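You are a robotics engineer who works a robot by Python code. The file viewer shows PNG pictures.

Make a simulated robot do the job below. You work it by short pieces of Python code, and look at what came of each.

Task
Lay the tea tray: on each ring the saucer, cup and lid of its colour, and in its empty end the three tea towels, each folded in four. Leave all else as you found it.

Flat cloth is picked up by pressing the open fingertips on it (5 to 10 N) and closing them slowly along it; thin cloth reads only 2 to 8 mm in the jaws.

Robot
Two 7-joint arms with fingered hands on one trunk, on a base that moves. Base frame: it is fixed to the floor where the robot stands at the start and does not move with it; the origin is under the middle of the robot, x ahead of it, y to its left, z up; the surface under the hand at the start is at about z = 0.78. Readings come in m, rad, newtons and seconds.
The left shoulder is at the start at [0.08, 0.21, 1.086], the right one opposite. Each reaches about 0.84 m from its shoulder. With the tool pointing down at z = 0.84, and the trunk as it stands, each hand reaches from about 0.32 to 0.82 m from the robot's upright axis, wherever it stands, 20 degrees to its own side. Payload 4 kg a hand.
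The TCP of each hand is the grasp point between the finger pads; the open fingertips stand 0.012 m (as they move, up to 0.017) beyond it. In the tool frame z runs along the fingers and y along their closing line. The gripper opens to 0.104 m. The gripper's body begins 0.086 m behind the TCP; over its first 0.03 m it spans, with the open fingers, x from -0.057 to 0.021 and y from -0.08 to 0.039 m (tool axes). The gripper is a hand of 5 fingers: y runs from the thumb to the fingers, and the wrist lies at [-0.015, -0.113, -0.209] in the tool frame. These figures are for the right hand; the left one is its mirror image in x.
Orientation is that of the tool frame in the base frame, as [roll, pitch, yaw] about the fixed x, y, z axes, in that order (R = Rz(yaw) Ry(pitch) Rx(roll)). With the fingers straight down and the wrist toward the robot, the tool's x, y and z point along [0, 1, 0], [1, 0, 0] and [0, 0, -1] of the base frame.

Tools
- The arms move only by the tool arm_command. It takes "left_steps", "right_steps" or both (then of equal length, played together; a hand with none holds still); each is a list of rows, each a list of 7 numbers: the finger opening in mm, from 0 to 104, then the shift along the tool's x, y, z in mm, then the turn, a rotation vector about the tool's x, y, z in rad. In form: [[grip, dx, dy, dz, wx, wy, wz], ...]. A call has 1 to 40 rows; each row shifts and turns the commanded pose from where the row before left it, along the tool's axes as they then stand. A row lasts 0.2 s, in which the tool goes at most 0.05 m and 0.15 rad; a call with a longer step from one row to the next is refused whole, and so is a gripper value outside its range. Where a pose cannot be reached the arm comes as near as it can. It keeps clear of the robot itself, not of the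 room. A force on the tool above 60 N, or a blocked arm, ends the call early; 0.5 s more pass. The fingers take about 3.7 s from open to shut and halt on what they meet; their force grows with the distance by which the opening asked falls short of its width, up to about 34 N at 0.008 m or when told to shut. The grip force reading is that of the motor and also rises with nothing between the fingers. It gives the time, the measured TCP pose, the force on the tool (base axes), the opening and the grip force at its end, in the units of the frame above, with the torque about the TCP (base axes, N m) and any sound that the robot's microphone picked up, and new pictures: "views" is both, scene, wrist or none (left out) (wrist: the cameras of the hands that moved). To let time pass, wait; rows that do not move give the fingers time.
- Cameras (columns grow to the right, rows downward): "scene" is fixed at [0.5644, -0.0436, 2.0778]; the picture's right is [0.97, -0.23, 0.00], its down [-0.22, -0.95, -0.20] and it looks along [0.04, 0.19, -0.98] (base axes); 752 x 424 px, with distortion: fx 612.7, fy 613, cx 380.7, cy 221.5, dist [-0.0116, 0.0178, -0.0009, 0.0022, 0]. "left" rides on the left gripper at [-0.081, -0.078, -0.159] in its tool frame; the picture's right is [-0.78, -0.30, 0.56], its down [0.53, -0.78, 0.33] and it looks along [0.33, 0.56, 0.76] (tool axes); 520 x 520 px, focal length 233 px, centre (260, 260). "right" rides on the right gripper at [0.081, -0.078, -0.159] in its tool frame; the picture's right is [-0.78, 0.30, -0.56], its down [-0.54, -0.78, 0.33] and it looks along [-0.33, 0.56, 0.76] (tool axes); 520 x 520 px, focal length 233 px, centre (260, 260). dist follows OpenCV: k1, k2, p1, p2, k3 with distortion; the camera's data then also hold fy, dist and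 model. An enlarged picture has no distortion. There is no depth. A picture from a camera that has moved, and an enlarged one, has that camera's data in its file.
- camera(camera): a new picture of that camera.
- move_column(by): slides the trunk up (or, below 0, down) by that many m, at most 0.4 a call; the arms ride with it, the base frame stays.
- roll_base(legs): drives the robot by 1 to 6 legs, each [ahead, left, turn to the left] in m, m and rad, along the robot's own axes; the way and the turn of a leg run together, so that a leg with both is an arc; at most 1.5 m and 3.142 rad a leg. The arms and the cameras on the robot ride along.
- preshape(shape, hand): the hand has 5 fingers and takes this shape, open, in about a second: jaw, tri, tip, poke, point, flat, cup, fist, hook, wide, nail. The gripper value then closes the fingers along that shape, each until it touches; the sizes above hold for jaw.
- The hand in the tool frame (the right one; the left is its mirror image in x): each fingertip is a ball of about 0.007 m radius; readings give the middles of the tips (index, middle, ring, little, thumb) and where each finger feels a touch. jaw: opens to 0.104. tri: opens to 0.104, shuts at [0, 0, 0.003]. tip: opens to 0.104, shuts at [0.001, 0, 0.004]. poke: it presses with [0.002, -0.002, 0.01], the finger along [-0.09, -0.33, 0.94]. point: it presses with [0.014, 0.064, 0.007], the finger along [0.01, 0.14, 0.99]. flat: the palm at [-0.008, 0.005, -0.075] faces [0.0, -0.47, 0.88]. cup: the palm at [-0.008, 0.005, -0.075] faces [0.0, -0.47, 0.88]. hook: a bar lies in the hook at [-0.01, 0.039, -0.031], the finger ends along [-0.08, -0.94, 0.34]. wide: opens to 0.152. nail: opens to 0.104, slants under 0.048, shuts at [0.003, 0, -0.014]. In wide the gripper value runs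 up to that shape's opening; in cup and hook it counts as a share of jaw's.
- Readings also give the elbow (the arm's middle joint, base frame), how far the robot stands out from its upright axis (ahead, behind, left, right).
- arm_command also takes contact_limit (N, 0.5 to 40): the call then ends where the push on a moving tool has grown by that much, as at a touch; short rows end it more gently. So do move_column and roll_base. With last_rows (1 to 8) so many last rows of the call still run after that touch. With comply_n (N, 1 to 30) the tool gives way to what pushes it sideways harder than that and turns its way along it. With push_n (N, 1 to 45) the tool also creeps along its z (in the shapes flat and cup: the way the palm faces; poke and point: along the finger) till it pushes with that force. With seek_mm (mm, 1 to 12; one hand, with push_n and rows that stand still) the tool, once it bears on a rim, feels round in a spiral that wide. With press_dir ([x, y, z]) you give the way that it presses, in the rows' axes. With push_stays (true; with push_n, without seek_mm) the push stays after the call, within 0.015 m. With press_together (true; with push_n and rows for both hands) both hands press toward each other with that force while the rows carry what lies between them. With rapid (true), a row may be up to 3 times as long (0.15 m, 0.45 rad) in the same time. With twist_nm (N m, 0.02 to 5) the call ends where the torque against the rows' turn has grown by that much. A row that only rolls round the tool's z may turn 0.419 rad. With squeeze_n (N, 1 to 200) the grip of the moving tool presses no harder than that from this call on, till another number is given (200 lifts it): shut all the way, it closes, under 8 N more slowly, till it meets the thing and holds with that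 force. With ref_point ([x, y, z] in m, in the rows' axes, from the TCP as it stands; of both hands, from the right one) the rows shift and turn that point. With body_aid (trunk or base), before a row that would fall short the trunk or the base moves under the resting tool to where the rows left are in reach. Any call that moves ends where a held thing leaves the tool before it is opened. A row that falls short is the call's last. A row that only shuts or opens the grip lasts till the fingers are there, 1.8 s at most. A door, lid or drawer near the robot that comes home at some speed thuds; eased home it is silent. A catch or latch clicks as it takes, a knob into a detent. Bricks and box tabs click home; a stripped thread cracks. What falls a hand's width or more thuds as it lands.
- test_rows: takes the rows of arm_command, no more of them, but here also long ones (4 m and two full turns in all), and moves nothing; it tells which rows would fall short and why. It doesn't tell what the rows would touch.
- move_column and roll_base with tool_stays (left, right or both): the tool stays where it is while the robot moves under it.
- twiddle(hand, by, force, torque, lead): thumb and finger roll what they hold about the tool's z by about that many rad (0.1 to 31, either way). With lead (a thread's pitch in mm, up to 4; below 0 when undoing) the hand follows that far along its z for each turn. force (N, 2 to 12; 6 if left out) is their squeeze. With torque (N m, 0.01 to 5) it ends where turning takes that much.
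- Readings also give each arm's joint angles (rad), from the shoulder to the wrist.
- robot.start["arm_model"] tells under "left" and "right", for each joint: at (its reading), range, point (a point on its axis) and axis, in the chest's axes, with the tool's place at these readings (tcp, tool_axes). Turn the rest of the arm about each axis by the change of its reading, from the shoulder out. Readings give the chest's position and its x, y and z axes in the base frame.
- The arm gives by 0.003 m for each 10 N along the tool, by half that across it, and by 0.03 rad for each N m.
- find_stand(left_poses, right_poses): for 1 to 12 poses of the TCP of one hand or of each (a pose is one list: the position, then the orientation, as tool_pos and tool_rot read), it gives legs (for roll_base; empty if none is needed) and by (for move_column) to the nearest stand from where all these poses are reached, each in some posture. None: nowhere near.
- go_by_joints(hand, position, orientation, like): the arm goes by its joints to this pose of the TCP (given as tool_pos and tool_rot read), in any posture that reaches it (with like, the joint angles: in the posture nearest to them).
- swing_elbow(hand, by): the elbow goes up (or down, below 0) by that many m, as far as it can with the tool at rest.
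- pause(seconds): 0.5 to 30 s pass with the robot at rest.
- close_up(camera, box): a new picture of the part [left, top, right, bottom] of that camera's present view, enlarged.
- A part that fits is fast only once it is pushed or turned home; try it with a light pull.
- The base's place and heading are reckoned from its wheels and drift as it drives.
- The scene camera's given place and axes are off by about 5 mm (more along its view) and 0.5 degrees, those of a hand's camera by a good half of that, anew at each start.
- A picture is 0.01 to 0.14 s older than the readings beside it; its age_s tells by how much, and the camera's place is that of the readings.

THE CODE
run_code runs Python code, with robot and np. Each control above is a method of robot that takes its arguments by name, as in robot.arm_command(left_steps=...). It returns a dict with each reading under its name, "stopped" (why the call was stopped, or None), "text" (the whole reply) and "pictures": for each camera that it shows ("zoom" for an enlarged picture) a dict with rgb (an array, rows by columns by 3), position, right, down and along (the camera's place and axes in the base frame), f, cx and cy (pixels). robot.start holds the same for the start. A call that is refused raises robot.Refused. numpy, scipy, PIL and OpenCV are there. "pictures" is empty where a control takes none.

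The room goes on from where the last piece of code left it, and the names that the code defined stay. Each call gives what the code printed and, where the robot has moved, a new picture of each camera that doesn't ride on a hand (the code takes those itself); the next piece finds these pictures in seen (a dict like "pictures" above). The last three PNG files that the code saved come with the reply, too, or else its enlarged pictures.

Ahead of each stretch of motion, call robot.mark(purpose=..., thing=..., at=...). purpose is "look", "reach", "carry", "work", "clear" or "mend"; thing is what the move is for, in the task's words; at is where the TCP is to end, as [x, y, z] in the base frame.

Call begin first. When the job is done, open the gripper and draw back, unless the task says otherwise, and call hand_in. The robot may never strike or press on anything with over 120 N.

Request:
begin()

```text
The code runs in /workdir/runs/start0.
time: 0.0
left_tool_pos: [0.4063, 0.3575, 0.9329]
left_tool_rot: [-3.14, 0.002, 1.569]
left_contact_force: [0.0, 0.0, 0.0]
left_wrist_torque: [0.0, 0.0, 0.0]
left_finger_gap: 0.1038
left_grasp_force: 0.1
left_shape: jaw
left_fingertips: [[-0.0054, 0.0585, 0.0031], [0.0111, 0.0593, 0.004], [0.0275, 0.0598, 0.0], [0.0429, 0.0577, -0.0195], [-0.0002, -0.059, 0.0017]]
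left_joint angles: [1.464, 1.114, -0.97, 2.072, 1.145, -1.676, 0.293]
left_elbow: [0.0921, 0.474, 0.944]
right_tool_pos: [0.4937, -0.0076, 1.0267]
right_tool_rot: [-3.14, 0.003, 1.571]
right_contact_force: [0.0, 0.0, 0.0]
right_wrist_torque: [0.0, 0.0, 0.0]
right_finger_gap: 0.1038
right_grasp_force: 0.1
right_shape: jaw
right_fingertips: [[0.0061, 0.0587, 0.0027], [-0.011, 0.0593, 0.0047], [-0.0276, 0.0593, 0.0], [-0.0427, 0.0563, -0.0195], [0.0, -0.0594, 0.0016]]
right_joint angles: [-1.183, 1.438, 0.834, 1.63, -1.239, -1.689, -0.258]
right_elbow: [0.178, 0.069, 1.033]
trunk travel left (down, up): [-0.461, 0.379]
robot x, y, heading: [-0.0041, 0.0014, -0.002]
stands out: [0.57, 0.27, 0.55, 0.29]
chest position: [0.0021, 0.002, 1.0861]
chest axes: [[1.0, 0.0, -0.0019], [0.0, 1.0, -0.0018], [0.0019, 0.0018, 1.0]]
at 0 s; pictures: scene
```

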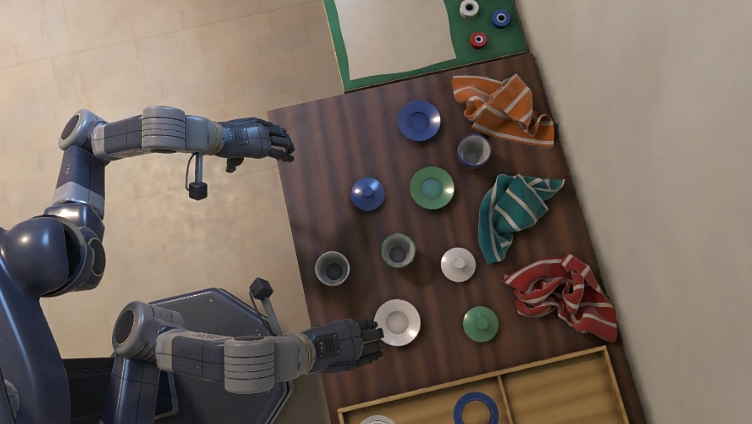

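```python
import numpy as np, json
from PIL import Image
print(robot.start.keys())
for k,v in robot.start.items():
    if k not in ('pictures','text'): print(k, v)
p=robot.start['pictures']['scene']
print({k:v for k,v in p.items() if k!='rgb'})
r=robot.camera(camera='left'); Image.fromarray(r['pictures']['left']['rgb']).save('l.png')
print({k:v for k,v in r['pictures']['left'].items() if k!='rgb'})
r=robot.camera(camera='right'); Image.fromarray(r['pictures']['right']['rgb']).save('r.png')
print({k:v for k,v in r['pictures']['right'].items() if k!='rgb'})
r=robot.close_up(camera='scene',box=[260,0,680,424]); Image.fromarray(r['pictures']['zoom']['rgb']).save('z.png')
print({k:v for k,v in r['pictures']['zoom'].items() if k!='rgb'}, r['pictures']['zoom']['rgb'].shape)
```

```text
dict_keys(['stopped', 'text', 'time', 'left_tool_pos', 'left_tool_rot', 'left_contact_force', 'left_wrist_torque', 'left_finger_gap', 'left_grasp_force', 'left_shape', 'left_fingertips', 'left_joint angles', 'left_elbow', 'right_tool_pos', 'right_tool_rot', 'right_contact_force', 'right_wrist_torque', 'right_finger_gap', 'right_grasp_force', 'right_shape', 'right_fingertips', 'right_joint angles', 'right_elbow', 'trunk travel left (down, up)', 'robot x, y, heading', 'stands out', 'chest position', 'chest axes', 'pictures', 'arm_model'])
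stopped None
time 0.0
left_tool_pos [0.4063, 0.3575, 0.9329]
left_tool_rot [-3.14, 0.002, 1.569]
left_contact_force [0.0, 0.0, 0.0]
left_wrist_torque [0.0, 0.0, 0.0]
left_finger_gap 0.1038
left_grasp_force 0.1
left_shape jaw
left_fingertips [[-0.0054, 0.0585, 0.0031], [0.0111, 0.0593, 0.004], [0.0275, 0.0598, 0.0], [0.0429, 0.0577, -0.0195], [-0.0002, -0.059, 0.0017]]
left_joint angles [1.464, 1.114, -0.97, 2.072, 1.145, -1.676, 0.293]
left_elbow [0.0921, 0.474, 0.944]
right_tool_pos [0.4937, -0.0076, 1.0267]
right_tool_rot [-3.14, 0.003, 1.571]
right_contact_force [0.0, 0.0, 0.0]
right_wrist_torque [0.0, 0.0, 0.0]
right_finger_gap 0.1038
right_grasp_force 0.1
right_shape jaw
right_fingertips [[0.0061, 0.0587, 0.0027], [-0.011, 0.0593, 0.0047], [-0.0276, 0.0593, 0.0], [-0.0427, 0.0563, -0.0195], [0.0, -0.0594, 0.0016]]
right_joint angles [-1.183, 1.438, 0.834, 1.63, -1.239, -1.689, -0.258]
right_elbow [0.178, 0.069, 1.033]
trunk travel left (down, up) [-0.461, 0.379]
robot x, y, heading [-0.0041, 0.0014, -0.002]
stands out [0.57, 0.27, 0.55, 0.29]
chest position [0.0021, 0.002, 1.0861]
chest axes [[1.0, 0.0, -0.0019], [0.0, 1.0, -0.0018], [0.0019, 0.0018, 1.0]]
arm_model {'left': {'at': [1.46363, 1.11352, -0.96953, 2.07205, 1.14581, -1.67621, 0.29269], 'range': [[-1.8675, 1.8675], [-1.15192, 2.16421], [-2.56563, 2.56563], [0.03491, 2.56563], [-2.86234, 2.86234], [-2.00713, 2.00713], [-3.00197, 3.00197]], 'point': [[0.0778, 0.2079, 0.0706], [0.0779, 0.208, 0.0006], [0.0866, 0.2884, -0.0389], [0.09, 0.4727, -0.1415], [0.1469, 0.4277, -0.0755], [0.2887, 0.3687, 0.0588], [0.331, 0.3688, 0.003]], 'axis': [[-0.0019, -0.0018, 1.0], [0.9943, -0.1069, 0.0017], [-0.0968, -0.8929, 0.4398], [0.5249, -0.4212, -0.7396], [-0.6951, 0.2893, -0.6581], [-0.231, -0.9568, -0.1766], [-0.6038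, -0.0014, 0.7972]], 'slides': [False, False, False, False, False, False, False], 'tcp': [0.4027, 0.3541, -0.1502], 'tool_axes': [[0.0011, 1.0, 0.0026], [1.0, -0.0011, 0.0024], [0.0024, 0.0026, -1.0]]}, 'right': {'at': [-1.18386, 1.43867, 0.83444, 1.62996, -1.23936, -1.6893, -0.25761], 'range': [[-1.8675, 1.8675], [-1.15192, 2.16421], [-2.56563, 2.56563], [0.03491, 2.56563], [-2.86234, 2.86234], [-2.00713, 2.00713], [-3.00197, 3.00197]], 'point': [[0.0778, -0.2121, 0.0699], [0.0779, -0.212, -0.0001], [0.1116, -0.1293, -0.0118], [0.1758, 0.0675, -0.0523], [0.2342, 0.0251, 0.0142], [0.3759, -0.0265, 0.1515], [0.4181, -0.0264, 0.0957]], 'axis': [[0.0019, 0.0018, -1.0], [0.9261, -0.3773, 0.0011], [0.3743, 0.9183, -0.1293], [0.5866, -0.3424, -0.7339], [0.6948, -0.2529, 0.6733], [-0.2026, -0.9671, -0.1541], [0.6031, 0.0008, -0.7977]], 'slides': [False, False, False, False, False, False, False], 'tcp': [0.4897, -0.0113, -0.0575], 'tool_axes': [[-0.0007, 1.0, 0.0005], [1.0, 0.0007, 0.0016], [0.0016, 0.0005, -1.0]]}}
{'position': array([ 0.5644, -0.0436,  2.0778]), 'right': array([ 0.9741, -0.2263,  0.    ]), 'down': array([-0.2218, -0.9547, -0.1986]), 'along': array([ 0.0449,  0.1935, -0.9801]), 'f': 612.7, 'cx': 380.7, 'cy': 221.5, 'fy': 613.0, 'dist': array([-0.0116,  0.0178, -0.0009,  0.0022,  0.    ]), 'model': 'radial', 'age_s': 0.083}
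{'position': array([0.3277, 0.2756, 1.0925]), 'right': array([-0.2986, -0.7754, -0.5564]), 'down': array([-0.776 ,  0.5366, -0.3314]), 'along': array([ 0.5556,  0.3327, -0.762 ]), 'f': 232.8, 'cx': 260.0, 'cy': 260.0, 'age_s': 0.028}
{'position': array([0.4155, 0.0733, 1.1854]), 'right': array([ 0.2965, -0.7751,  0.558 ]), 'down': array([-0.7778, -0.535 , -0.3297]), 'along': array([ 0.5541, -0.3363, -0.7615]), 'f': 232.8, 'cx': 260.0, 'cy': 260.0, 'age_s': 0.029}
{'position': array([ 0.5644, -0.0436,  2.0778]), 'right': array([ 0.9741, -0.2263,  0.    ]), 'down': array([-0.2218, -0.9547, -0.1986]), 'along': array([ 0.0449,  0.1935, -0.9801]), 'f': 606.6, 'cx': 356.1, 'cy': 219.4, 'age_s': 0.083} (421, 752, 3)
at 0 s; pictures: l.png, r.png, z.png
```

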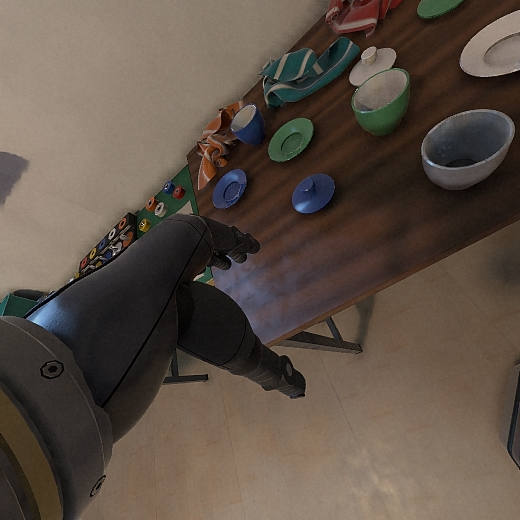

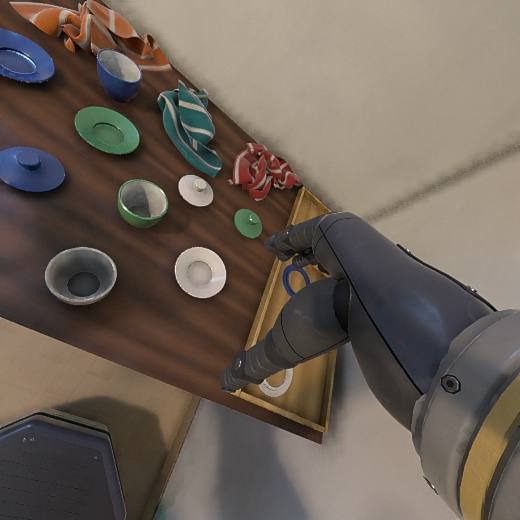

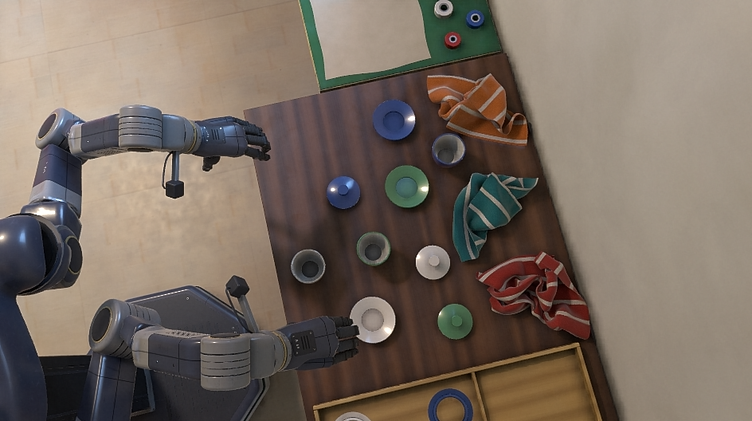

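```python
def zoom(cam,box,name):
    r=robot.close_up(camera=cam,box=box); p=r['pictures']['zoom']; Image.fromarray(p['rgb']).save(name); 
    print(name,{k:(np.round(v,4).tolist() if isinstance(v,np.ndarray) else v) for k,v in p.items() if k!='rgb'},p['rgb'].shape)
    return p
Z1=zoom('scene',[300,225,520,349],'z1.png')
Z2=zoom('scene',[320,90,540,214],'z2.png')
Z3=zoom('scene',[330,260,650,424],'z3.png')
```

```text
z1.png {'position': [0.5644, -0.0436, 2.0778], 'right': [0.9741, -0.2263, 0.0], 'down': [-0.2218, -0.9547, -0.1986], 'along': [0.0449, 0.1935, -0.9801], 'f': 2074.3, 'cx': 277.1, 'cy': -11.9, 'age_s': 0.083} (421, 752, 3)
z2.png {'position': [0.5644, -0.0436, 2.0778], 'right': [0.9741, -0.2263, 0.0], 'down': [-0.2218, -0.9547, -0.1986], 'along': [0.0449, 0.1935, -0.9801], 'f': 2077.1, 'cx': 209.2, 'cy': 445.8, 'age_s': 0.083} (421, 752, 3)
z3.png {'position': [0.5644, -0.0436, 2.0778], 'right': [0.9741, -0.2263, 0.0], 'down': [-0.2218, -0.9547, -0.1986], 'along': [0.0449, 0.1935, -0.9801], 'f': 1439.6, 'cx': 119.7, 'cy': -73.5, 'age_s': 0.083} (421, 752, 3)
at 0 s; pictures: z1.png, z2.png, z3.png
```

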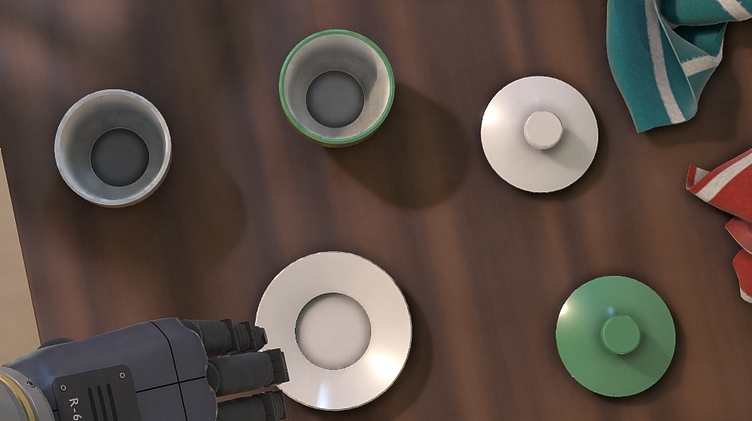

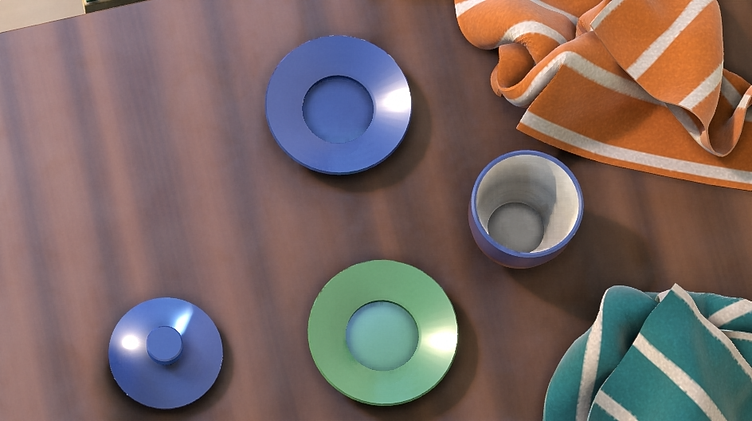

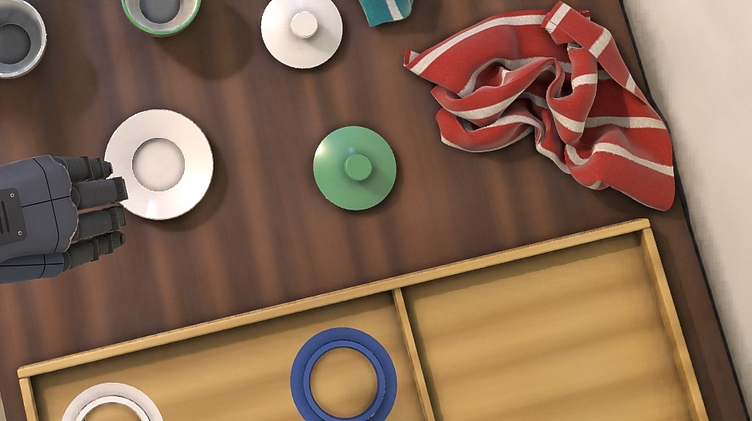

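```python
Z4=zoom('scene',[420,60,620,173],'z4.png')
Z5=zoom('scene',[440,165,640,278],'z5.png')
Z6=zoom('right',[200,170,400,450],'z6.png')
```

```text
z4.png {'position': [0.5644, -0.0436, 2.0778], 'right': [0.9741, -0.2263, 0.0], 'down': [-0.2218, -0.9547, -0.1986], 'along': [0.0449, 0.1935, -0.9801], 'f': 2279.3, 'cx': -141.6, 'cy': 600.4, 'age_s': 0.083} (421, 752, 3)
z5.png {'position': [0.5644, -0.0436, 2.0778], 'right': [0.9741, -0.2263, 0.0], 'down': [-0.2218, -0.9547, -0.1986], 'along': [0.0449, 0.1935, -0.9801], 'f': 2281.1, 'cx': -216.5, 'cy': 209.9, 'age_s': 0.083} (421, 752, 3)
z6.png {'position': [0.4155, 0.0733, 1.1854], 'right': [0.2965, -0.7751, 0.558], 'down': [-0.7778, -0.535, -0.3297], 'along': [0.5541, -0.3363, -0.7615], 'f': 432.4, 'cx': 185.7, 'cy': 167.1, 'age_s': 0.029} (520, 520, 3)
at 0 s; pictures: z4.png, z5.png, z6.png
```

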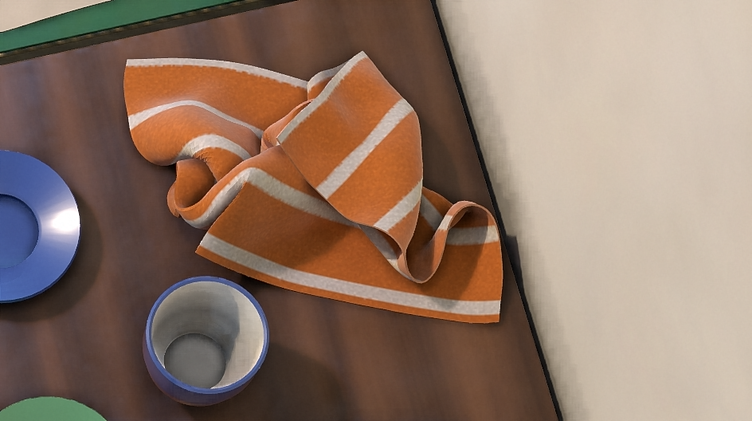

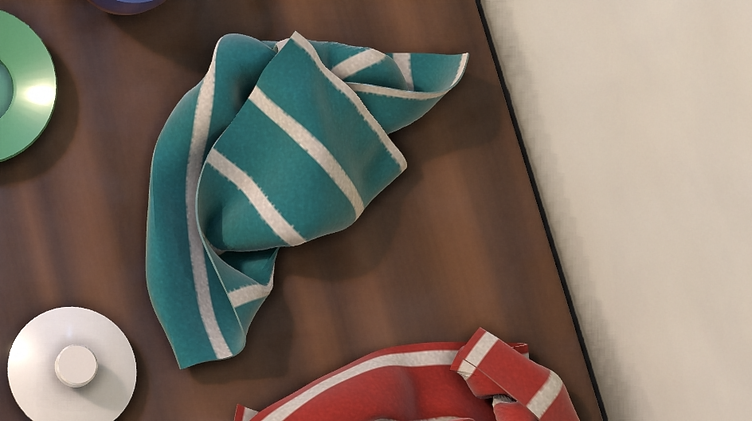

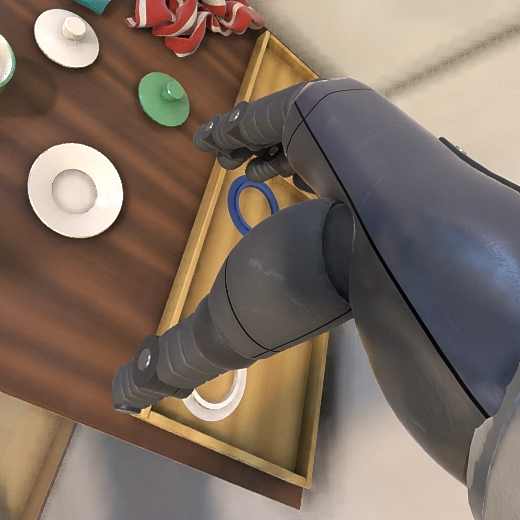

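```python
import cv2
from scipy.spatial.transform import Rotation as Rot
from scipy.optimize import least_squares
from PIL import ImageDraw
def Kd(p):
    K=np.array([[p['f'],0,p['cx']],[0,p.get('fy',p['f']),p['cy']],[0,0,1.]]); d=np.array(p.get('dist',np.zeros(5)),float); return K,d
def Rc(p):
    R=np.array([p['right'],p['down'],p['along']],float); U,_,Vt=np.linalg.svd(R); return U@Vt
def ray(p,u,v):
    K,d=Kd(p); n=cv2.undistortPoints(np.array([[[u,v]]],float),K,d)[0,0]
    r=Rc(p).T@np.array([n[0],n[1],1.]); return np.array(p['position'],float), r/np.linalg.norm(r)
def onz(p,u,v,z):
    o,r=ray(p,u,v); return o+r*(z-o[2])/r[2]
def proj(p,X):
    X=np.atleast_2d(np.array(X,float)); K,d=Kd(p); Xc=(X-np.array(p['position']))@Rc(p).T
    x=Xc[:,0]/Xc[:,2]; y=Xc[:,1]/Xc[:,2]; r2=x*x+y*y
    k=1+d[0]*r2+d[1]*r2**2+d[4]*r2**3
    xd=x*k+2*d[2]*x*y+d[3]*(r2+2*x*x); yd=y*k+d[2]*(r2+2*y*y)+2*d[3]*x*y
    return np.stack([K[0,0]*xd+K[0,2],K[1,1]*yd+K[1,2]],1)
def tri(obs):
    A=np.zeros((3,3));b=np.zeros(3);L=[]
    for p,u,v in obs:
        o,r=ray(p,u,v);M=np.eye(3)-np.outer(r,r);A+=M;b+=M@o;L.append((o,M))
    X=np.linalg.solve(A,b); return X,[round(float(np.linalg.norm(M@(X-o))),4) for o,M in L]
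def topview(p,z,x0,x1,y0,y1,s=1000,name=None,grid=0.05):
    # x up, y left
    H=int((x1-x0)*s);W=int((y1-y0)*s)
    jj,ii=np.meshgrid(np.arange(W),np.arange(H))
    X=np.stack([x1-ii.ravel()/s,y1-jj.ravel()/s,np.full(H*W,z)],1)
    uv=proj(p,X).reshape(H,W,2).astype(np.float32)
    dep=((X-np.array(p['position']))@np.array(p['along'])).reshape(H,W)
    uv[dep<=0]=-1
    im=cv2.remap(p['rgb'],uv[...,0],uv[...,1],cv2.INTER_CUBIC)
    I=Image.fromarray(im);D=ImageDraw.Draw(I,'RGBA')
    if grid:
        for x in np.arange(np.ceil(x0/grid-1e-6)*grid,x1,grid):
            D.line([(0,(x1-x)*s),(W,(x1-x)*s)],fill=(255,255,0,60));D.text((2,(x1-x)*s),'%.2f'%x,fill=(255,255,0))
        for y in np.arange(np.ceil(y0/grid-1e-6)*grid,y1,grid):
            D.line([((y1-y)*s,0),((y1-y)*s,H)],fill=(255,255,0,60));D.text(((y1-y)*s+1,2),'%.2f'%y,fill=(255,255,0))
    if name:I.save(name)
    return im
S0=robot.camera(camera='scene')['pictures']['scene']
L0=robot.camera(camera='left')['pictures']['left'];R0=robot.camera(camera='right')['pictures']['right']
topview(S0,0.78,0.3,1.15,-0.5,0.65,900,'t1.png');
topview(R0,0.78,0.3,1.15,-0.5,0.65,900,'t2.png');
```

```text
at 0 s; pictures: t1.png, t2.png
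```

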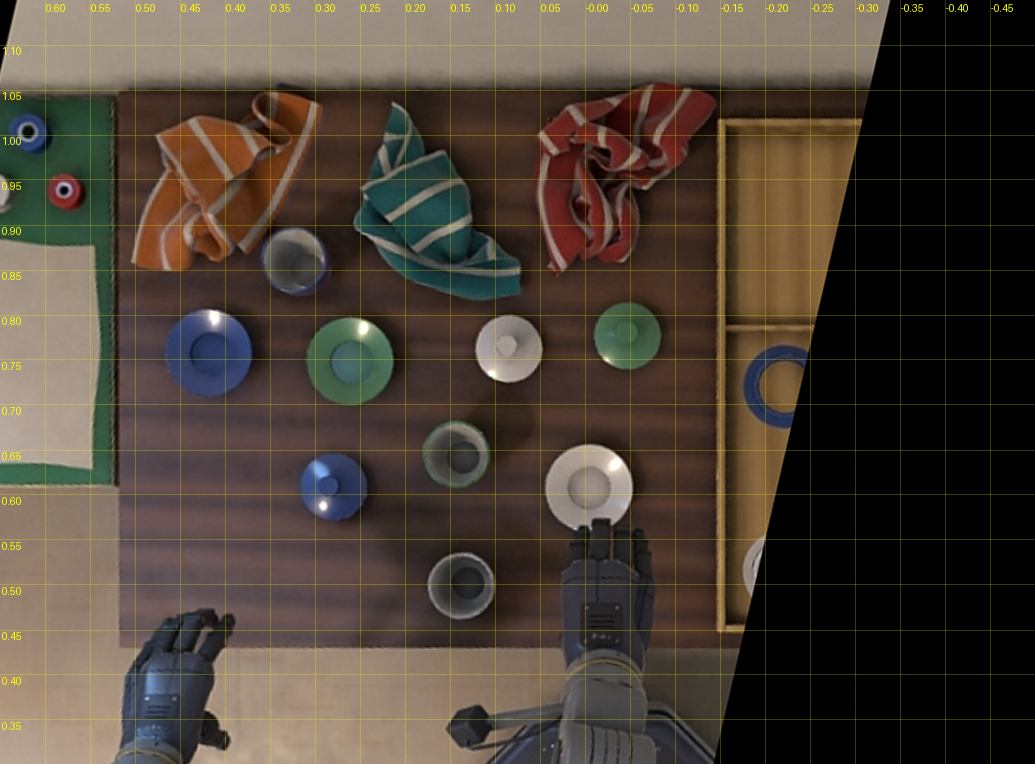

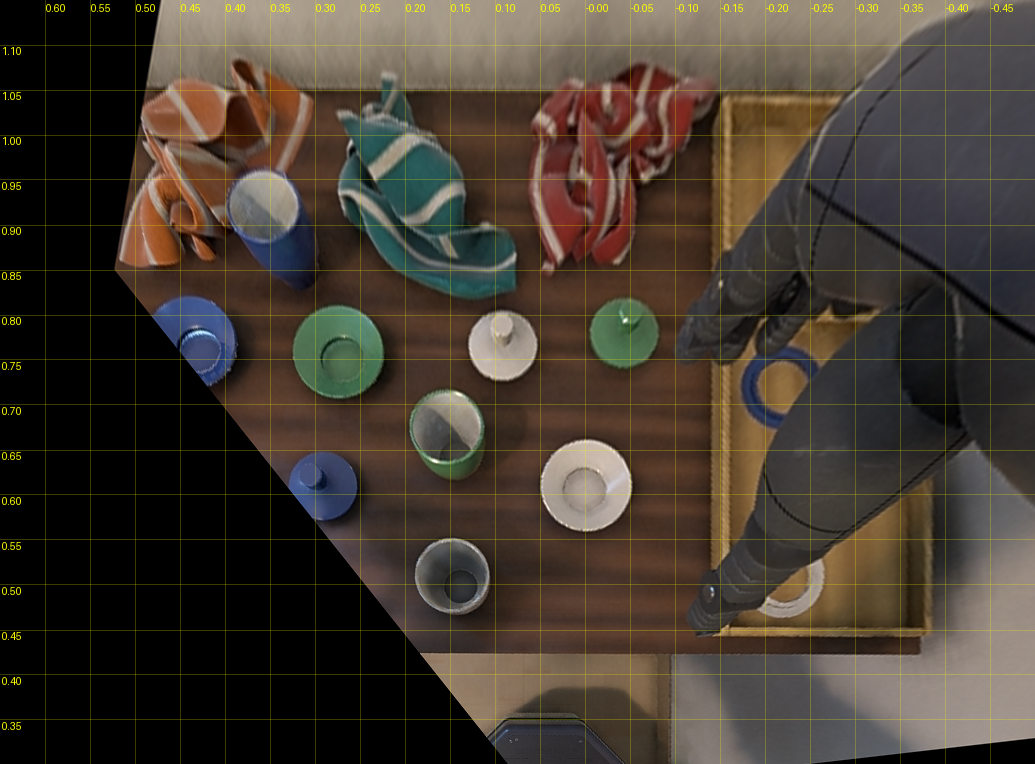

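```python
ZR1=zoom('right',[30,160,240,320],'z1.png')
ZL1=zoom('left',[330,30,520,200],'z2.png')
ZL2=zoom('left',[190,90,350,230],'z3.png')
```

```text
z1.png {'position': [0.4155, 0.0733, 1.1854], 'right': [0.2965, -0.7751, 0.558], 'down': [-0.7778, -0.535, -0.3297], 'along': [0.5541, -0.3363, -0.7615], 'f': 576.5, 'cx': 569.5, 'cy': 309.5, 'age_s': 0.029} (520, 520, 3)
z2.png {'position': [0.3277, 0.2756, 1.0925], 'right': [-0.2986, -0.7754, -0.5564], 'down': [-0.776, 0.5366, -0.3314], 'along': [0.5556, 0.3327, -0.762], 'f': 637.2, 'cx': -191.6, 'cy': 656.8, 'age_s': 0.028} (520, 520, 3)
z3.png {'position': [0.3277, 0.2756, 1.0925], 'right': [-0.2986, -0.7754, -0.5564], 'down': [-0.776, 0.5366, -0.3314], 'along': [0.5556, 0.3327, -0.762], 'f': 756.6, 'cx': 227.5, 'cy': 585.0, 'age_s': 0.028} (520, 520, 3)
at 0 s; pictures: z1.png, z2.png, z3.png
```

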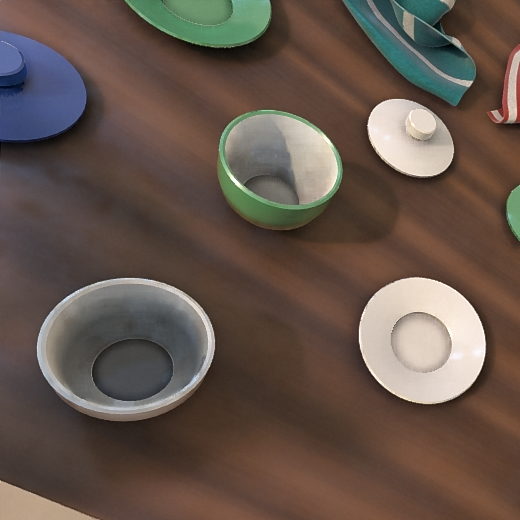

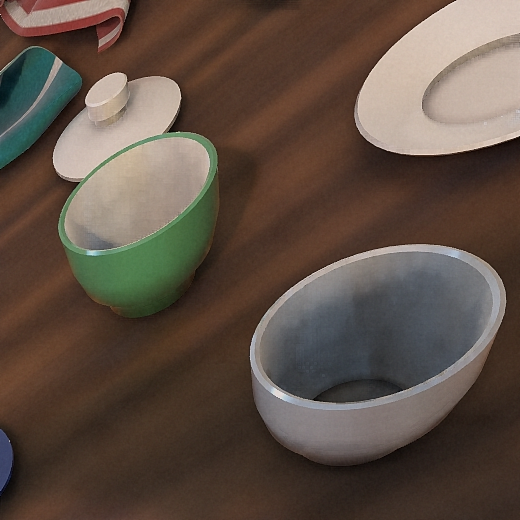

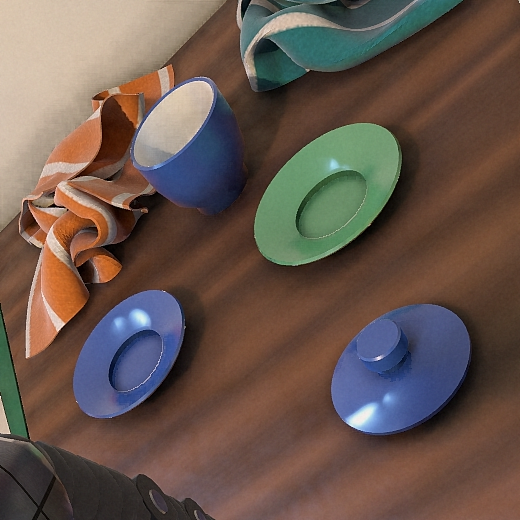

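```python
def fitcirc(obs,x0,fixz=None):
    def res(q):
        z=q[2] if fixz is None else fixz
        out=[]
        for p,pts in obs:
            for u,v in pts:
                X=onz(p,u,v,z); out.append(np.hypot(X[0]-q[0],X[1]-q[1])-q[3])
        out.append(1e-4*(q[2]-x0[2]))
        return np.array(out)
    s=least_squares(res,x0); return s.x, np.abs(s.fun).max()
def circ(c,n=72):
    a=np.linspace(0,2*np.pi,n,endpoint=False); return np.stack([c[0]+c[3]*np.cos(a),c[1]+c[3]*np.sin(a),np.full(n,c[2])],1)
def overlay(p,curves,name,scale=1,pts=None):
    I=Image.fromarray(p['rgb']); I=I.resize((I.width*scale,I.height*scale),Image.BICUBIC); D=ImageDraw.Draw(I)
    for C in curves:
        for u,v in proj(p,C): 
            u=(u+.5)*scale;v=(v+.5)*scale; D.ellipse([u-1,v-1,u+1,v+1],fill=(255,0,0))
    I.save(name)
F={}
F['wcup']=fitcirc([(Z1,[(55,148),(171,148),(113,89.5),(113,205)]),(ZR1,[(37,345),(214,338),(130,278),(125,412)]),(ZL1,[(250,355),(505,290),(430,244),(330,408)])],[.5,.13,.84,.035])
F['gcup']=fitcirc([(Z1,[(279,87),(395,87),(337,29),(337,145)]),(ZR1,[(219,148),(342,172),(268,110),(295,209)]),(ZL1,[(59,225),(218,160),(180,132),(100,256)])],[.64,.13,.84,.035])
F['bcup']=fitcirc([(Z2,[(471,203),(583,203),(527,150),(527,258)]),(ZL2,[(131,152),(217,92),(200,77),(148,170)])],[.85,.3,.84,.035])
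F['wsau']=fitcirc([(Z1,[(255,330),(412,330),(333,251),(333,410)]),(ZR1,[(359,335),(486,345),(417,278),(428,404)]),(ZL1,[(356,112),(420,155),(440,12)])],[.6,0,.79,.048])
F['gsau']=fitcirc([(Z2,[(307,332),(457,332),(382,260),(382,404)]),(ZL2,[(254,228),(401,155),(365,123),(290,265)])],[.75,.26,.79,.048])
F['bsau']=fitcirc([(Z2,[(265,104),(411,104),(338,35),(338,173)]),(ZL2,[(73,385),(184,320),(155,290),(103,418)])],[.75,.42,.79,.048])
F['wlid']=fitcirc([(Z1,[(481,134),(599,134),(540,76),(540,192)]),(ZR1,[(368,125),(454,152),(398,99),(425,177)]),(ZL1,[(52,160),(181,97),(155,76)])],[.76,.08,.79,.036])
F['wknob']=fitcirc([(Z1,[(524,130),(562,130),(543,111),(543,149)]),(ZR1,[(407,119),(436,125),(419,108),(424,135)]),(ZL1,[(85,100),(127,80),(118,72),(95,107)])],[.76,.08,.8,.011])
F['blid']=fitcirc([(Z2,[(108,353),(223,353),(165,297),(165,408)]),(ZL2,[(331,392),(471,345),(425,304),(378,433)])],[.6,.28,.79,.036])
F['bknob']=fitcirc([(Z2,[(146,344),(182,344),(164,326),(164,362)]),(ZL2,[(356,347),(401,333),(385,318),(372,362)])],[.6,.28,.8,.011])
F['wwell']=fitcirc([(Z1,[(295,331),(371,331),(333,293),(333,370)]),(ZR1,[(391,340),(451,344),(419,312),(423,372)]),(ZL1,[(422,103),(490,37),(455,123)])],[.6,0,.79,.024])
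F['wcupb']=fitcirc([(Z1,[(90,157),(149,157),(120,128),(120,186)]),(ZR1,[(92,371),(174,367),(134,338),(132,401)])],[.5,.13,.79,.018])
for k,v in F.items(): print(k,np.round(v[0],4),round(v[1],4))
```

```text
wcup [0.4983 0.1307 0.8392 0.0355] 0.006
gcup [0.6391 0.1359 0.8381 0.0357] 0.006
bcup [0.8499 0.3067 0.8345 0.0354] 0.0007
wsau [ 0.6054 -0.0044  0.7931  0.0472] 0.0075
gsau [0.7474 0.2568 0.7913 0.0486] 0.0023
bsau [0.7568 0.415  0.7909 0.0485] 0.0019
wlid [0.759  0.0844 0.7902 0.0373] 0.0064
wknob [0.7579 0.0838 0.8127 0.0127] 0.0057
blid [0.61   0.2781 0.7792 0.0376] 0.0018
bknob [0.6096 0.2777 0.804  0.0119] 0.0008
wwell [ 0.6048 -0.004   0.7885  0.0229] 0.007
wcupb [0.5017 0.1355 0.7676 0.0193] 0.0047
at 0 s; pictures: none, as the robot has not moved
```

```python
ZL3=zoom('left',[140,250,520,520],'z1.png')
ZR3=zoom('right',[0,300,260,520],'z2.png')
Z7=zoom('scene',[0,210,380,424],'z3.png')
def Rdown(yaw=0.0,tilt=0.0,roll=0.0):
    # yaw: heading of tool y (thumb->fingers) from base +x; tilt>0: fingers point forward
    R0_=np.array([[0,1,0],[1,0,0],[0,0,-1.]])
    return Rot.from_euler('z',yaw).as_matrix()@Rot.from_euler('y',-tilt).as_matrix()@Rot.from_euler('x',roll).as_matrix()@R0_
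def pose6(p,R): return list(map(float,p))+list(map(float,Rot.from_matrix(R).as_euler('xyz')))
Rp=[pose6([.605,-.004,.79],Rdown(0)),pose6([.51,-.22,.80],Rdown(-.6)),pose6([.747,.257,.79],Rdown(.6)),pose6([.5,.13,.83],Rdown(.6)),pose6([.62,-.3,.8],Rdown(0)),pose6([.9,-.26,.81],Rdown(0)),pose6([.87,0.03,.79],Rdown(0.3))]
Lp=[pose6([.757,.415,.79],Rdown(0)),pose6([.85,.307,.83],Rdown(0)),pose6([.72,-.22,.80],Rdown(-.7)),pose6([.72,-.22,.9],Rdown(-.7)),pose6([.86,.48,.79],Rdown(0.3))]
print(robot.find_stand(left_poses=Lp,right_poses=Rp)['text'])
```

```text
z1.png {'position': [0.3277, 0.2756, 1.0925], 'right': [-0.2986, -0.7754, -0.5564], 'down': [-0.776, 0.5366, -0.3314], 'along': [0.5556, 0.3327, -0.762], 'f': 318.6, 'cx': 164.2, 'cy': 164.2, 'age_s': 0.028} (520, 520, 3)
z2.png {'position': [0.4155, 0.0733, 1.1854], 'right': [0.2965, -0.7751, 0.558], 'down': [-0.7778, -0.535, -0.3297], 'along': [0.5541, -0.3363, -0.7615], 'f': 465.6, 'cx': 520.0, 'cy': 0.0, 'age_s': 0.029} (520, 520, 3)
z3.png {'position': [0.5644, -0.0436, 2.0778], 'right': [0.9741, -0.2263, 0.0], 'down': [-0.2218, -0.9547, -0.1986], 'along': [0.0449, 0.1935, -0.9801], 'f': 1197.5, 'cx': 751.1, 'cy': 22.4, 'age_s': 0.083} (421, 752, 3)
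legs: [[0.375, 0.0, 0.0]]
by: 0.1
at 0 s; pictures: scene, z1.png, z2.png, z3.png
```

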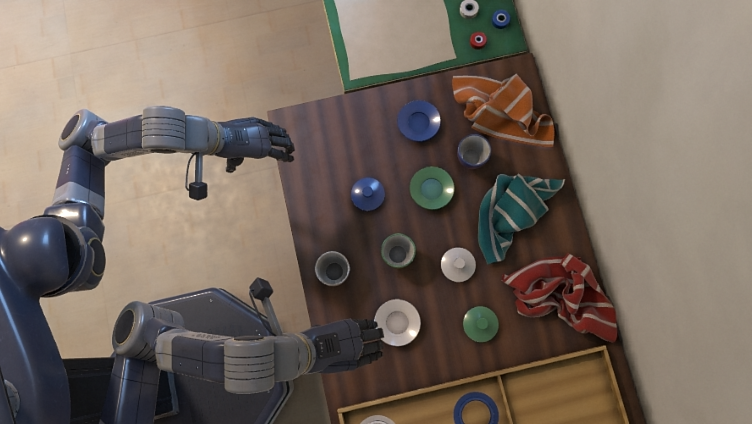

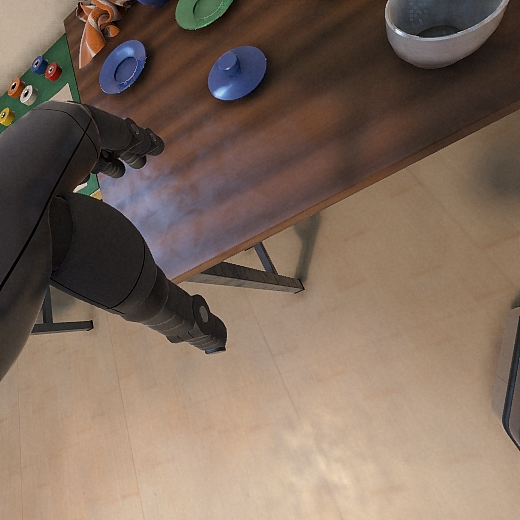

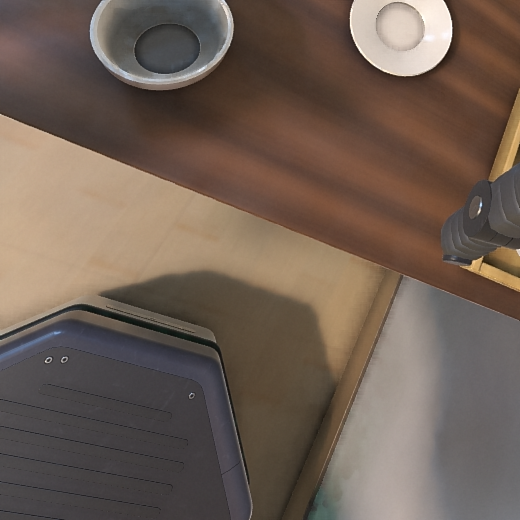

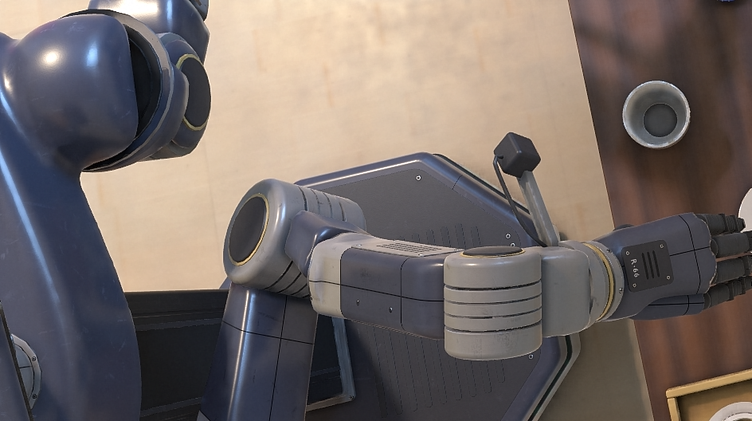

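```python
for uv in [(385,272),(280,518),(402,277),(305,518)]:
    print(uv,onz(ZR3,*uv,0.0).round(3),onz(ZR3,*uv,0.08).round(3))
print('leg',onz(ZL3,303,288,0.0).round(3))
print('base',[onz(ZR3,*uv,0.25).round(3) for uv in [(75,312),(213,345),(250,505)]])
print('wall corner', [onz(R0,*uv,0.78).round(3) for uv in [(322,442),(330,425),(303,186)]])
Image.fromarray(R0['rgb']).resize((1040,1040),Image.BICUBIC).save('r.png')
for nm,Lp_,Rp_ in [('R',None,Rp),('L',Lp,None)]:
    for P in (Lp_ or Rp_):
        kw={'left_poses':[P]} if Lp_ else {'right_poses':[P]}
        print(nm,np.round(P,2),robot.find_stand(**kw)['text'].replace('\n',' '))
```

```text
(385, 272) [ 0.43  -0.377  0.   ] [ 0.429 -0.347  0.08 ]
(280, 518) [ 0.027 -0.372  0.   ] [ 0.053 -0.342  0.08 ]
(402, 277) [ 0.433 -0.421  0.   ] [ 0.432 -0.387  0.08 ]
(305, 518) [ 0.032 -0.417 -0.   ] [ 0.058 -0.384  0.08 ]
leg [0.447 0.472 0.   ]
base [array([0.261, 0.102, 0.25 ]), array([ 0.267, -0.078,  0.25 ]), array([ 0.116, -0.23 ,  0.25 ])]
wall corner [array([ 0.427, -0.374,  0.78 ]), array([ 0.461, -0.391,  0.78 ]), array([ 1.042, -0.153,  0.78 ])]
R [ 0.6  -0.    0.79  3.14  0.    1.57] legs: [] by: 0.0
R [ 0.51 -0.22  0.8   3.14  0.    0.97] legs: [] by: 0.0
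R [ 0.75  0.26  0.79 -3.14  0.    2.17] legs: [[0.15, 0.225, 0.0]] by: 0.0
R [ 0.5   0.13  0.83 -3.14  0.    2.17] legs: [] by: 0.0
R [ 0.62 -0.3   0.8   3.14  0.    1.57] legs: [] by: 0.0
R [ 0.9  -0.26  0.81  3.14  0.    1.57] legs: [[0.3, 0.0, 0.0]] by: 0.0
R [0.87 0.03 0.79 3.14 0.   1.87] legs: [[0.225, 0.15, 0.0]] by: 0.0
L [0.76 0.42 0.79 3.14 0.   1.57] legs: [[0.15, 0.0, 0.0]] by: 0.0
L [0.85 0.31 0.83 3.14 0.   1.57] legs: [[0.225, 0.0, 0.0]] by: 0.0
L [ 0.72 -0.22  0.8   3.14  0.    0.87] legs: [[0.225, -0.075, 0.0]] by: 0.0
L [ 0.72 -0.22  0.9   3.14  0.    0.87] legs: [[0.225, 0.0, 0.0]] by: 0.0
L [0.86 0.48 0.79 3.14 0.   1.87] legs: [[0.225, 0.15, 0.0]] by: 0.0
at 0 s; pictures: scene, r.png
```

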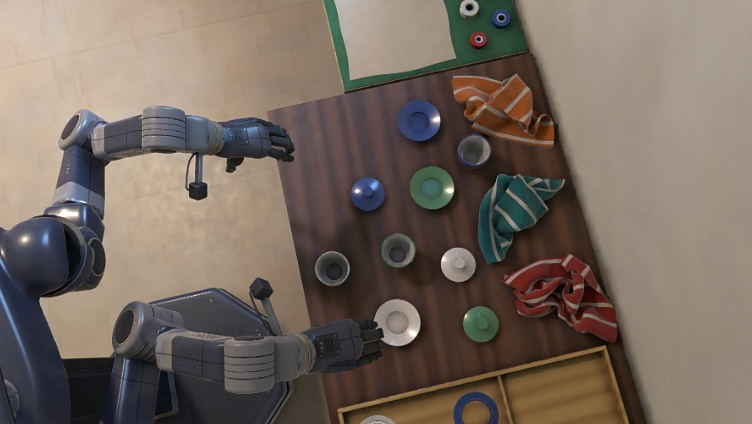

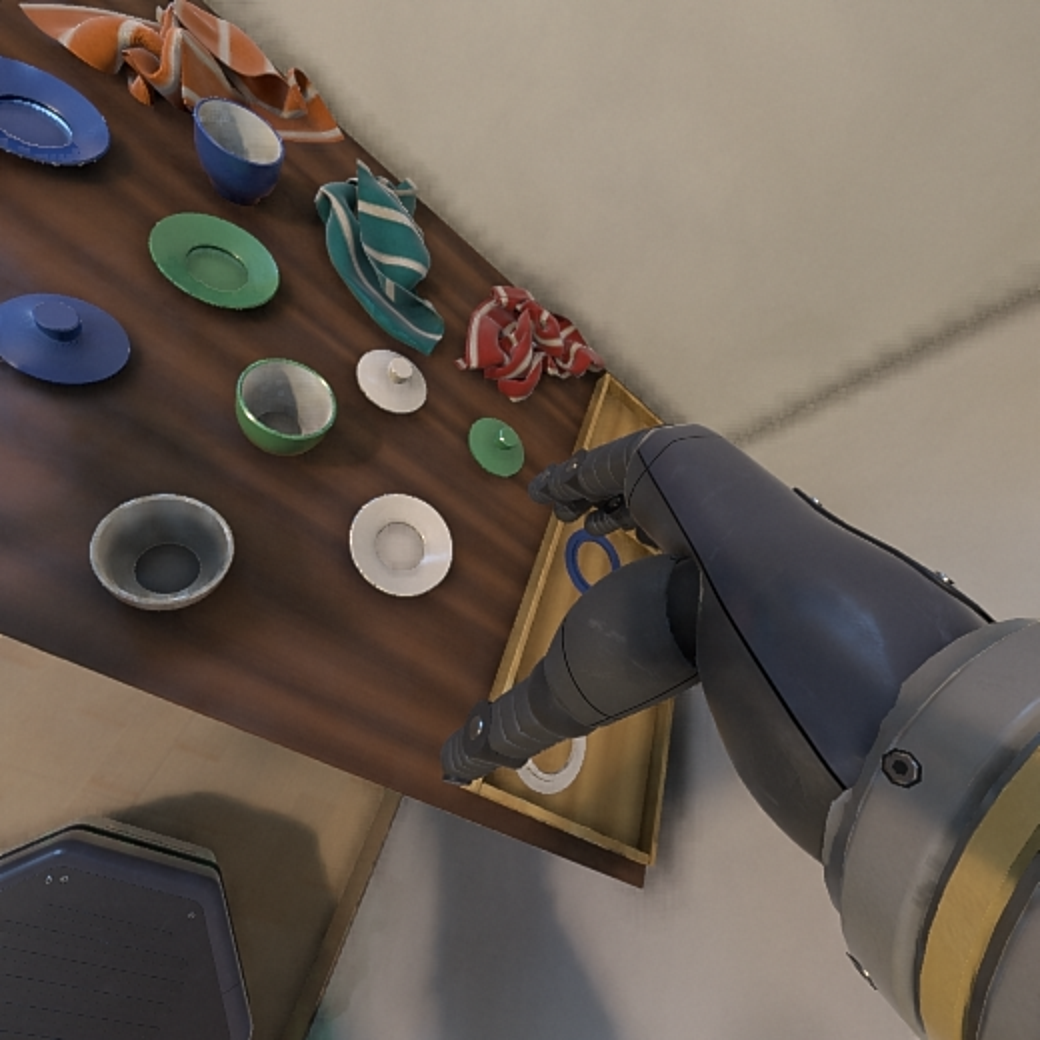

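```python
AM=robot.start['arm_model']
ARM={}
for h in ('left','right'):
    m=AM[h]; ARM[h]=dict(q0=np.array(m['at']),rng=np.array(m['range']),P=np.array(m['point']),A=np.array(m['axis'])/np.linalg.norm(m['axis'],axis=1)[:,None],tcp=np.array(m['tcp']),R=np.array(m['tool_axes']).T)
    U,_,Vt=np.linalg.svd(ARM[h]['R']);ARM[h]['R']=U@Vt
def rotm(a,t):
    K=np.array([[0,-a[2],a[1]],[a[2],0,-a[0]],[-a[1],a[0],0]]);return np.eye(3)+np.sin(t)*K+(1-np.cos(t))*K@K
def fk(h,q):
    m=ARM[h];R=np.eye(3);t=np.zeros(3);P=[];A=[]
    for i in range(7):
        P.append(R@m['P'][i]+t);A.append(R@m['A'][i])
        Ri=rotm(m['A'][i],q[i]-m['q0'][i]); t=t+R@(m['P'][i]-Ri@m['P'][i]);R=R@Ri
    return R@m['tcp']+t,R@m['R'],np.array(P),np.array(A)
def ikstep(h,q,p,R,iters=30,w0=0.0,qpref=None):
    m=ARM[h];q=np.array(q,float)
    for it in range(iters):
        x,Rx,P,A=fk(h,q);e=np.r_[p-x,0.3*Rot.from_matrix(R@Rx.T).as_rotvec()]
        J=np.vstack([np.cross(A,x-P).T,0.3*A.T])
        Ji=J.T@np.linalg.inv(J@J.T+1e-5*np.eye(6));dq=Ji@e
        if qpref is not None and it<iters-5: dq+=w0*(np.eye(7)-Ji@J)@(qpref-q)
        n=np.abs(dq).max()
        if n>0.3:dq*=0.3/n
        q=np.clip(q+dq,m['rng'][:,0]+.02,m['rng'][:,1]-.02)
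        if n<1e-5:break
    x,Rx,P,A=fk(h,q);return q,np.linalg.norm(np.r_[p-x,0.3*Rot.from_matrix(R@Rx.T).as_rotvec()]),P
print(fk('right',ARM['right']['q0'])[2].round(3))
print(fk('right',np.zeros(7))[2].round(3),fk('right',np.zeros(7))[3].round(2))
def interp(p0,R0_,p1,R1,n):
    rv=Rot.from_matrix(R0_.T@R1).as_rotvec()
    return [(p0+(p1-p0)*k/n,R0_@Rot.from_rotvec(rv*k/n).as_matrix()) for k in range(1,n+1)]
def sim(h,q,chest,head,wps,verbose=True):
    Rh=Rot.from_euler('z',head).as_matrix();out=[]
    x,Rx,_,_=fk(h,q)
    for nm,p,R in wps:
        pc=Rh.T@(np.array(p)-chest);Rcc=Rh.T@R;emin=9;zmin=9
        for pp,RR in interp(x,Rx,pc,Rcc,12):
            q,e,P=ikstep(h,q,pp,RR); el=Rh@P[3]+chest;emin=min(emin,el[1]);zmin=min(zmin,el[2])
        x,Rx=pc,Rcc
        mar=np.minimum(q-ARM[h]['rng'][:,0],ARM[h]['rng'][:,1]-q)
        if verbose:print('%-8s err %.3f q'%(nm,e),q.round(2),'elb',el.round(2),'miny %.2f'%emin,'mar %.2f j%d'%(mar.min(),mar.argmin()+1))
    return q
wr=[('wsau',[.605,-.004,.79],Rdown(0)),('wring',[.51,-.22,.80],Rdown(-.6)),('gsau',[.747,.257,.79],Rdown(.6)),('gring',[.62,-.3,.8],Rdown(-.5)),('bsau',[.757,.415,.79],Rdown(.7)),('bring',[.72,-.22,.8],Rdown(-.5)),('wcup',[.5,.13,.83],Rdown(.6)),('wring',[.51,-.22,.86],Rdown(-.3)),('bcup',[.85,.307,.83],Rdown(.6)),('tend',[.9,-.26,.81],Rdown(-.3)),('red',[.87,0.03,.79],Rdown(0.3)),('fold',[.55,0.03,.79],Rdown(0.5))]
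for chest in ([.25,.15,1.2],[.25,.15,1.28]):
    print(chest);sim('right',ARM['right']['q0'],np.array(chest),0,wr)
print(robot.test_rows(right_steps=[[104,-200,0,100,0,0,0]])['text'])
```

```text
[[ 0.078 -0.212  0.07 ]
 [ 0.078 -0.212 -0.   ]
 [ 0.112 -0.129 -0.012]
 [ 0.176  0.068 -0.052]
 [ 0.234  0.025  0.014]
 [ 0.376 -0.026  0.152]
 [ 0.418 -0.026  0.096]]
[[ 0.078 -0.212  0.07 ]
 [ 0.078 -0.212 -0.   ]
 [ 0.078 -0.212 -0.09 ]
 [ 0.058 -0.211 -0.3  ]
 [ 0.079 -0.211 -0.396]
 [ 0.079 -0.211 -0.6  ]
 [ 0.079 -0.211 -0.67 ]] [[ 0.  0. -1.]
 [ 0. -1. -0.]
 [ 0.  0. -1.]
 [ 0. -1. -0.]
 [ 0.  0. -1.]
 [ 0. -1. -0.]
 [ 0.  0. -1.]]
[0.25, 0.15, 1.2]
wsau     err 0.000 q [-1.85  0.85  2.31  2.1  -0.17 -0.96 -0.75] elb [0.25 0.16 1.01] miny 0.11 mar 0.02 j1
wring    err 0.000 q [-1.11  0.72  2.53  2.21  0.16 -1.23 -1.05] elb [0.41 0.13 0.99] miny 0.13 mar 0.03 j3
gsau     err 0.000 q [-1.26  1.35  2.04  1.27 -0.8  -0.65 -1.16] elb [0.4  0.22 1.14] miny 0.16 mar 0.52 j3
gring    err 0.000 q [-0.35  0.92  1.91  1.84 -0.24 -1.24 -1.28] elb [0.55 0.04 1.02] miny 0.04 mar 0.66 j3
bsau     err 0.000 q [-1.1   1.36  2.16  0.58 -1.77 -0.45 -0.3 ] elb [0.45 0.21 1.15] miny 0.09 mar 0.41 j3
bring    err 0.000 q [-0.49  1.33  2.1   1.71 -0.51 -0.79 -1.3 ] elb [0.58 0.09 1.14] miny 0.09 mar 0.47 j3
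wcup     err 0.000 q [-1.79  1.58  2.55  2.27  0.01 -0.91 -1.9 ] elb [0.25 0.23 1.22] miny 0.11 mar 0.02 j3
wring    err 0.000 q [-0.67  0.68  2.19  2.32  0.09 -1.74 -1.36] elb [0.47 0.07 0.97] miny 0.07 mar 0.25 j4
bcup     err 0.000 q [-0.94  1.35  1.85  0.7  -1.27 -0.65 -0.61] elb [0.49 0.19 1.14] miny 0.13 mar 0.67 j4
tend     err 0.000 q [-0.08  1.31  1.84  0.89 -1.02 -0.69 -0.86] elb [ 0.62 -0.02  1.13] miny -0.02 mar 0.72 j3
red      err 0.000 q [-0.68  1.3   1.96  1.14 -0.79 -0.77 -1.25] elb [0.54 0.14 1.13] miny -0.00 mar 0.61 j3
fold     err 0.000 q [-1.42  1.21  2.52  2.19  0.03 -1.28 -1.91] elb [0.36 0.22 1.11] miny 0.15 mar 0.05 j3
[0.25, 0.15, 1.28]
wsau     err 0.000 q [-1.85  0.78  2.44  1.86  0.01 -0.75 -0.87] elb [0.26 0.15 1.08] miny 0.10 mar 0.02 j1
wring    err 0.021 q [-0.77  0.84  2.55  1.96  0.26 -1.09 -1.51] elb [0.49 0.11 1.09] miny 0.11 mar 0.02 j3
gsau     err 0.000 q [-1.1   1.28  2.3   1.05 -0.7  -0.44 -1.45] elb [0.45 0.2  1.21] miny 0.14 mar 0.27 j3
gring    err 0.000 q [-0.34  0.83  2.04  1.63 -0.09 -1.05 -1.38] elb [0.54 0.03 1.08] miny 0.03 mar 0.52 j3
bsau     err 0.000 q [-0.87  1.12  2.55  0.1   0.46  0.4  -2.91] elb [0.5  0.16 1.17] miny 0.08 mar 0.02 j3
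bring    err 0.000 q [-0.32  1.29  2.34  1.51 -0.28 -0.63 -1.69] elb [0.6  0.04 1.21] miny 0.04 mar 0.22 j3
wcup     err 0.048 q [-1.85  1.29  2.55  2.04  0.19 -0.88 -1.81] elb [0.24 0.22 1.21] miny 0.07 mar 0.02 j1
wring    err 0.000 q [-0.57  0.83  2.4   2.11  0.12 -1.52 -1.7 ] elb [0.52 0.08 1.09] miny 0.08 mar 0.17 j3
bcup     err 0.000 q [-0.76  1.27  2.3   0.42 -1.82 -0.4  -0.46] elb [0.53 0.15 1.21] miny 0.12 mar 0.27 j3
tend     err 0.000 q [ 0.12  1.3   2.35  0.64 -1.41 -0.37 -0.95] elb [ 0.62 -0.08  1.21] miny -0.08 mar 0.21 j3
red      err 0.000 q [-0.4   1.36  2.55  0.9  -0.95 -0.41 -1.7 ] elb [0.6  0.06 1.23] miny -0.07 mar 0.02 j3
fold     err 0.035 q [-1.55  0.99  2.55  1.93  0.21 -1.14 -1.86] elb [0.32 0.2  1.13] miny 0.08 mar 0.02 j3
every row is in reach
right fingertips at the last pose, as now bent (base frame): [[0.551, -0.203, 0.925], [0.552, -0.22, 0.924], [0.552, -0.237, 0.928], [0.55, -0.252, 0.947], [0.434, -0.209, 0.926]]
at 0 s; pictures: scene
```

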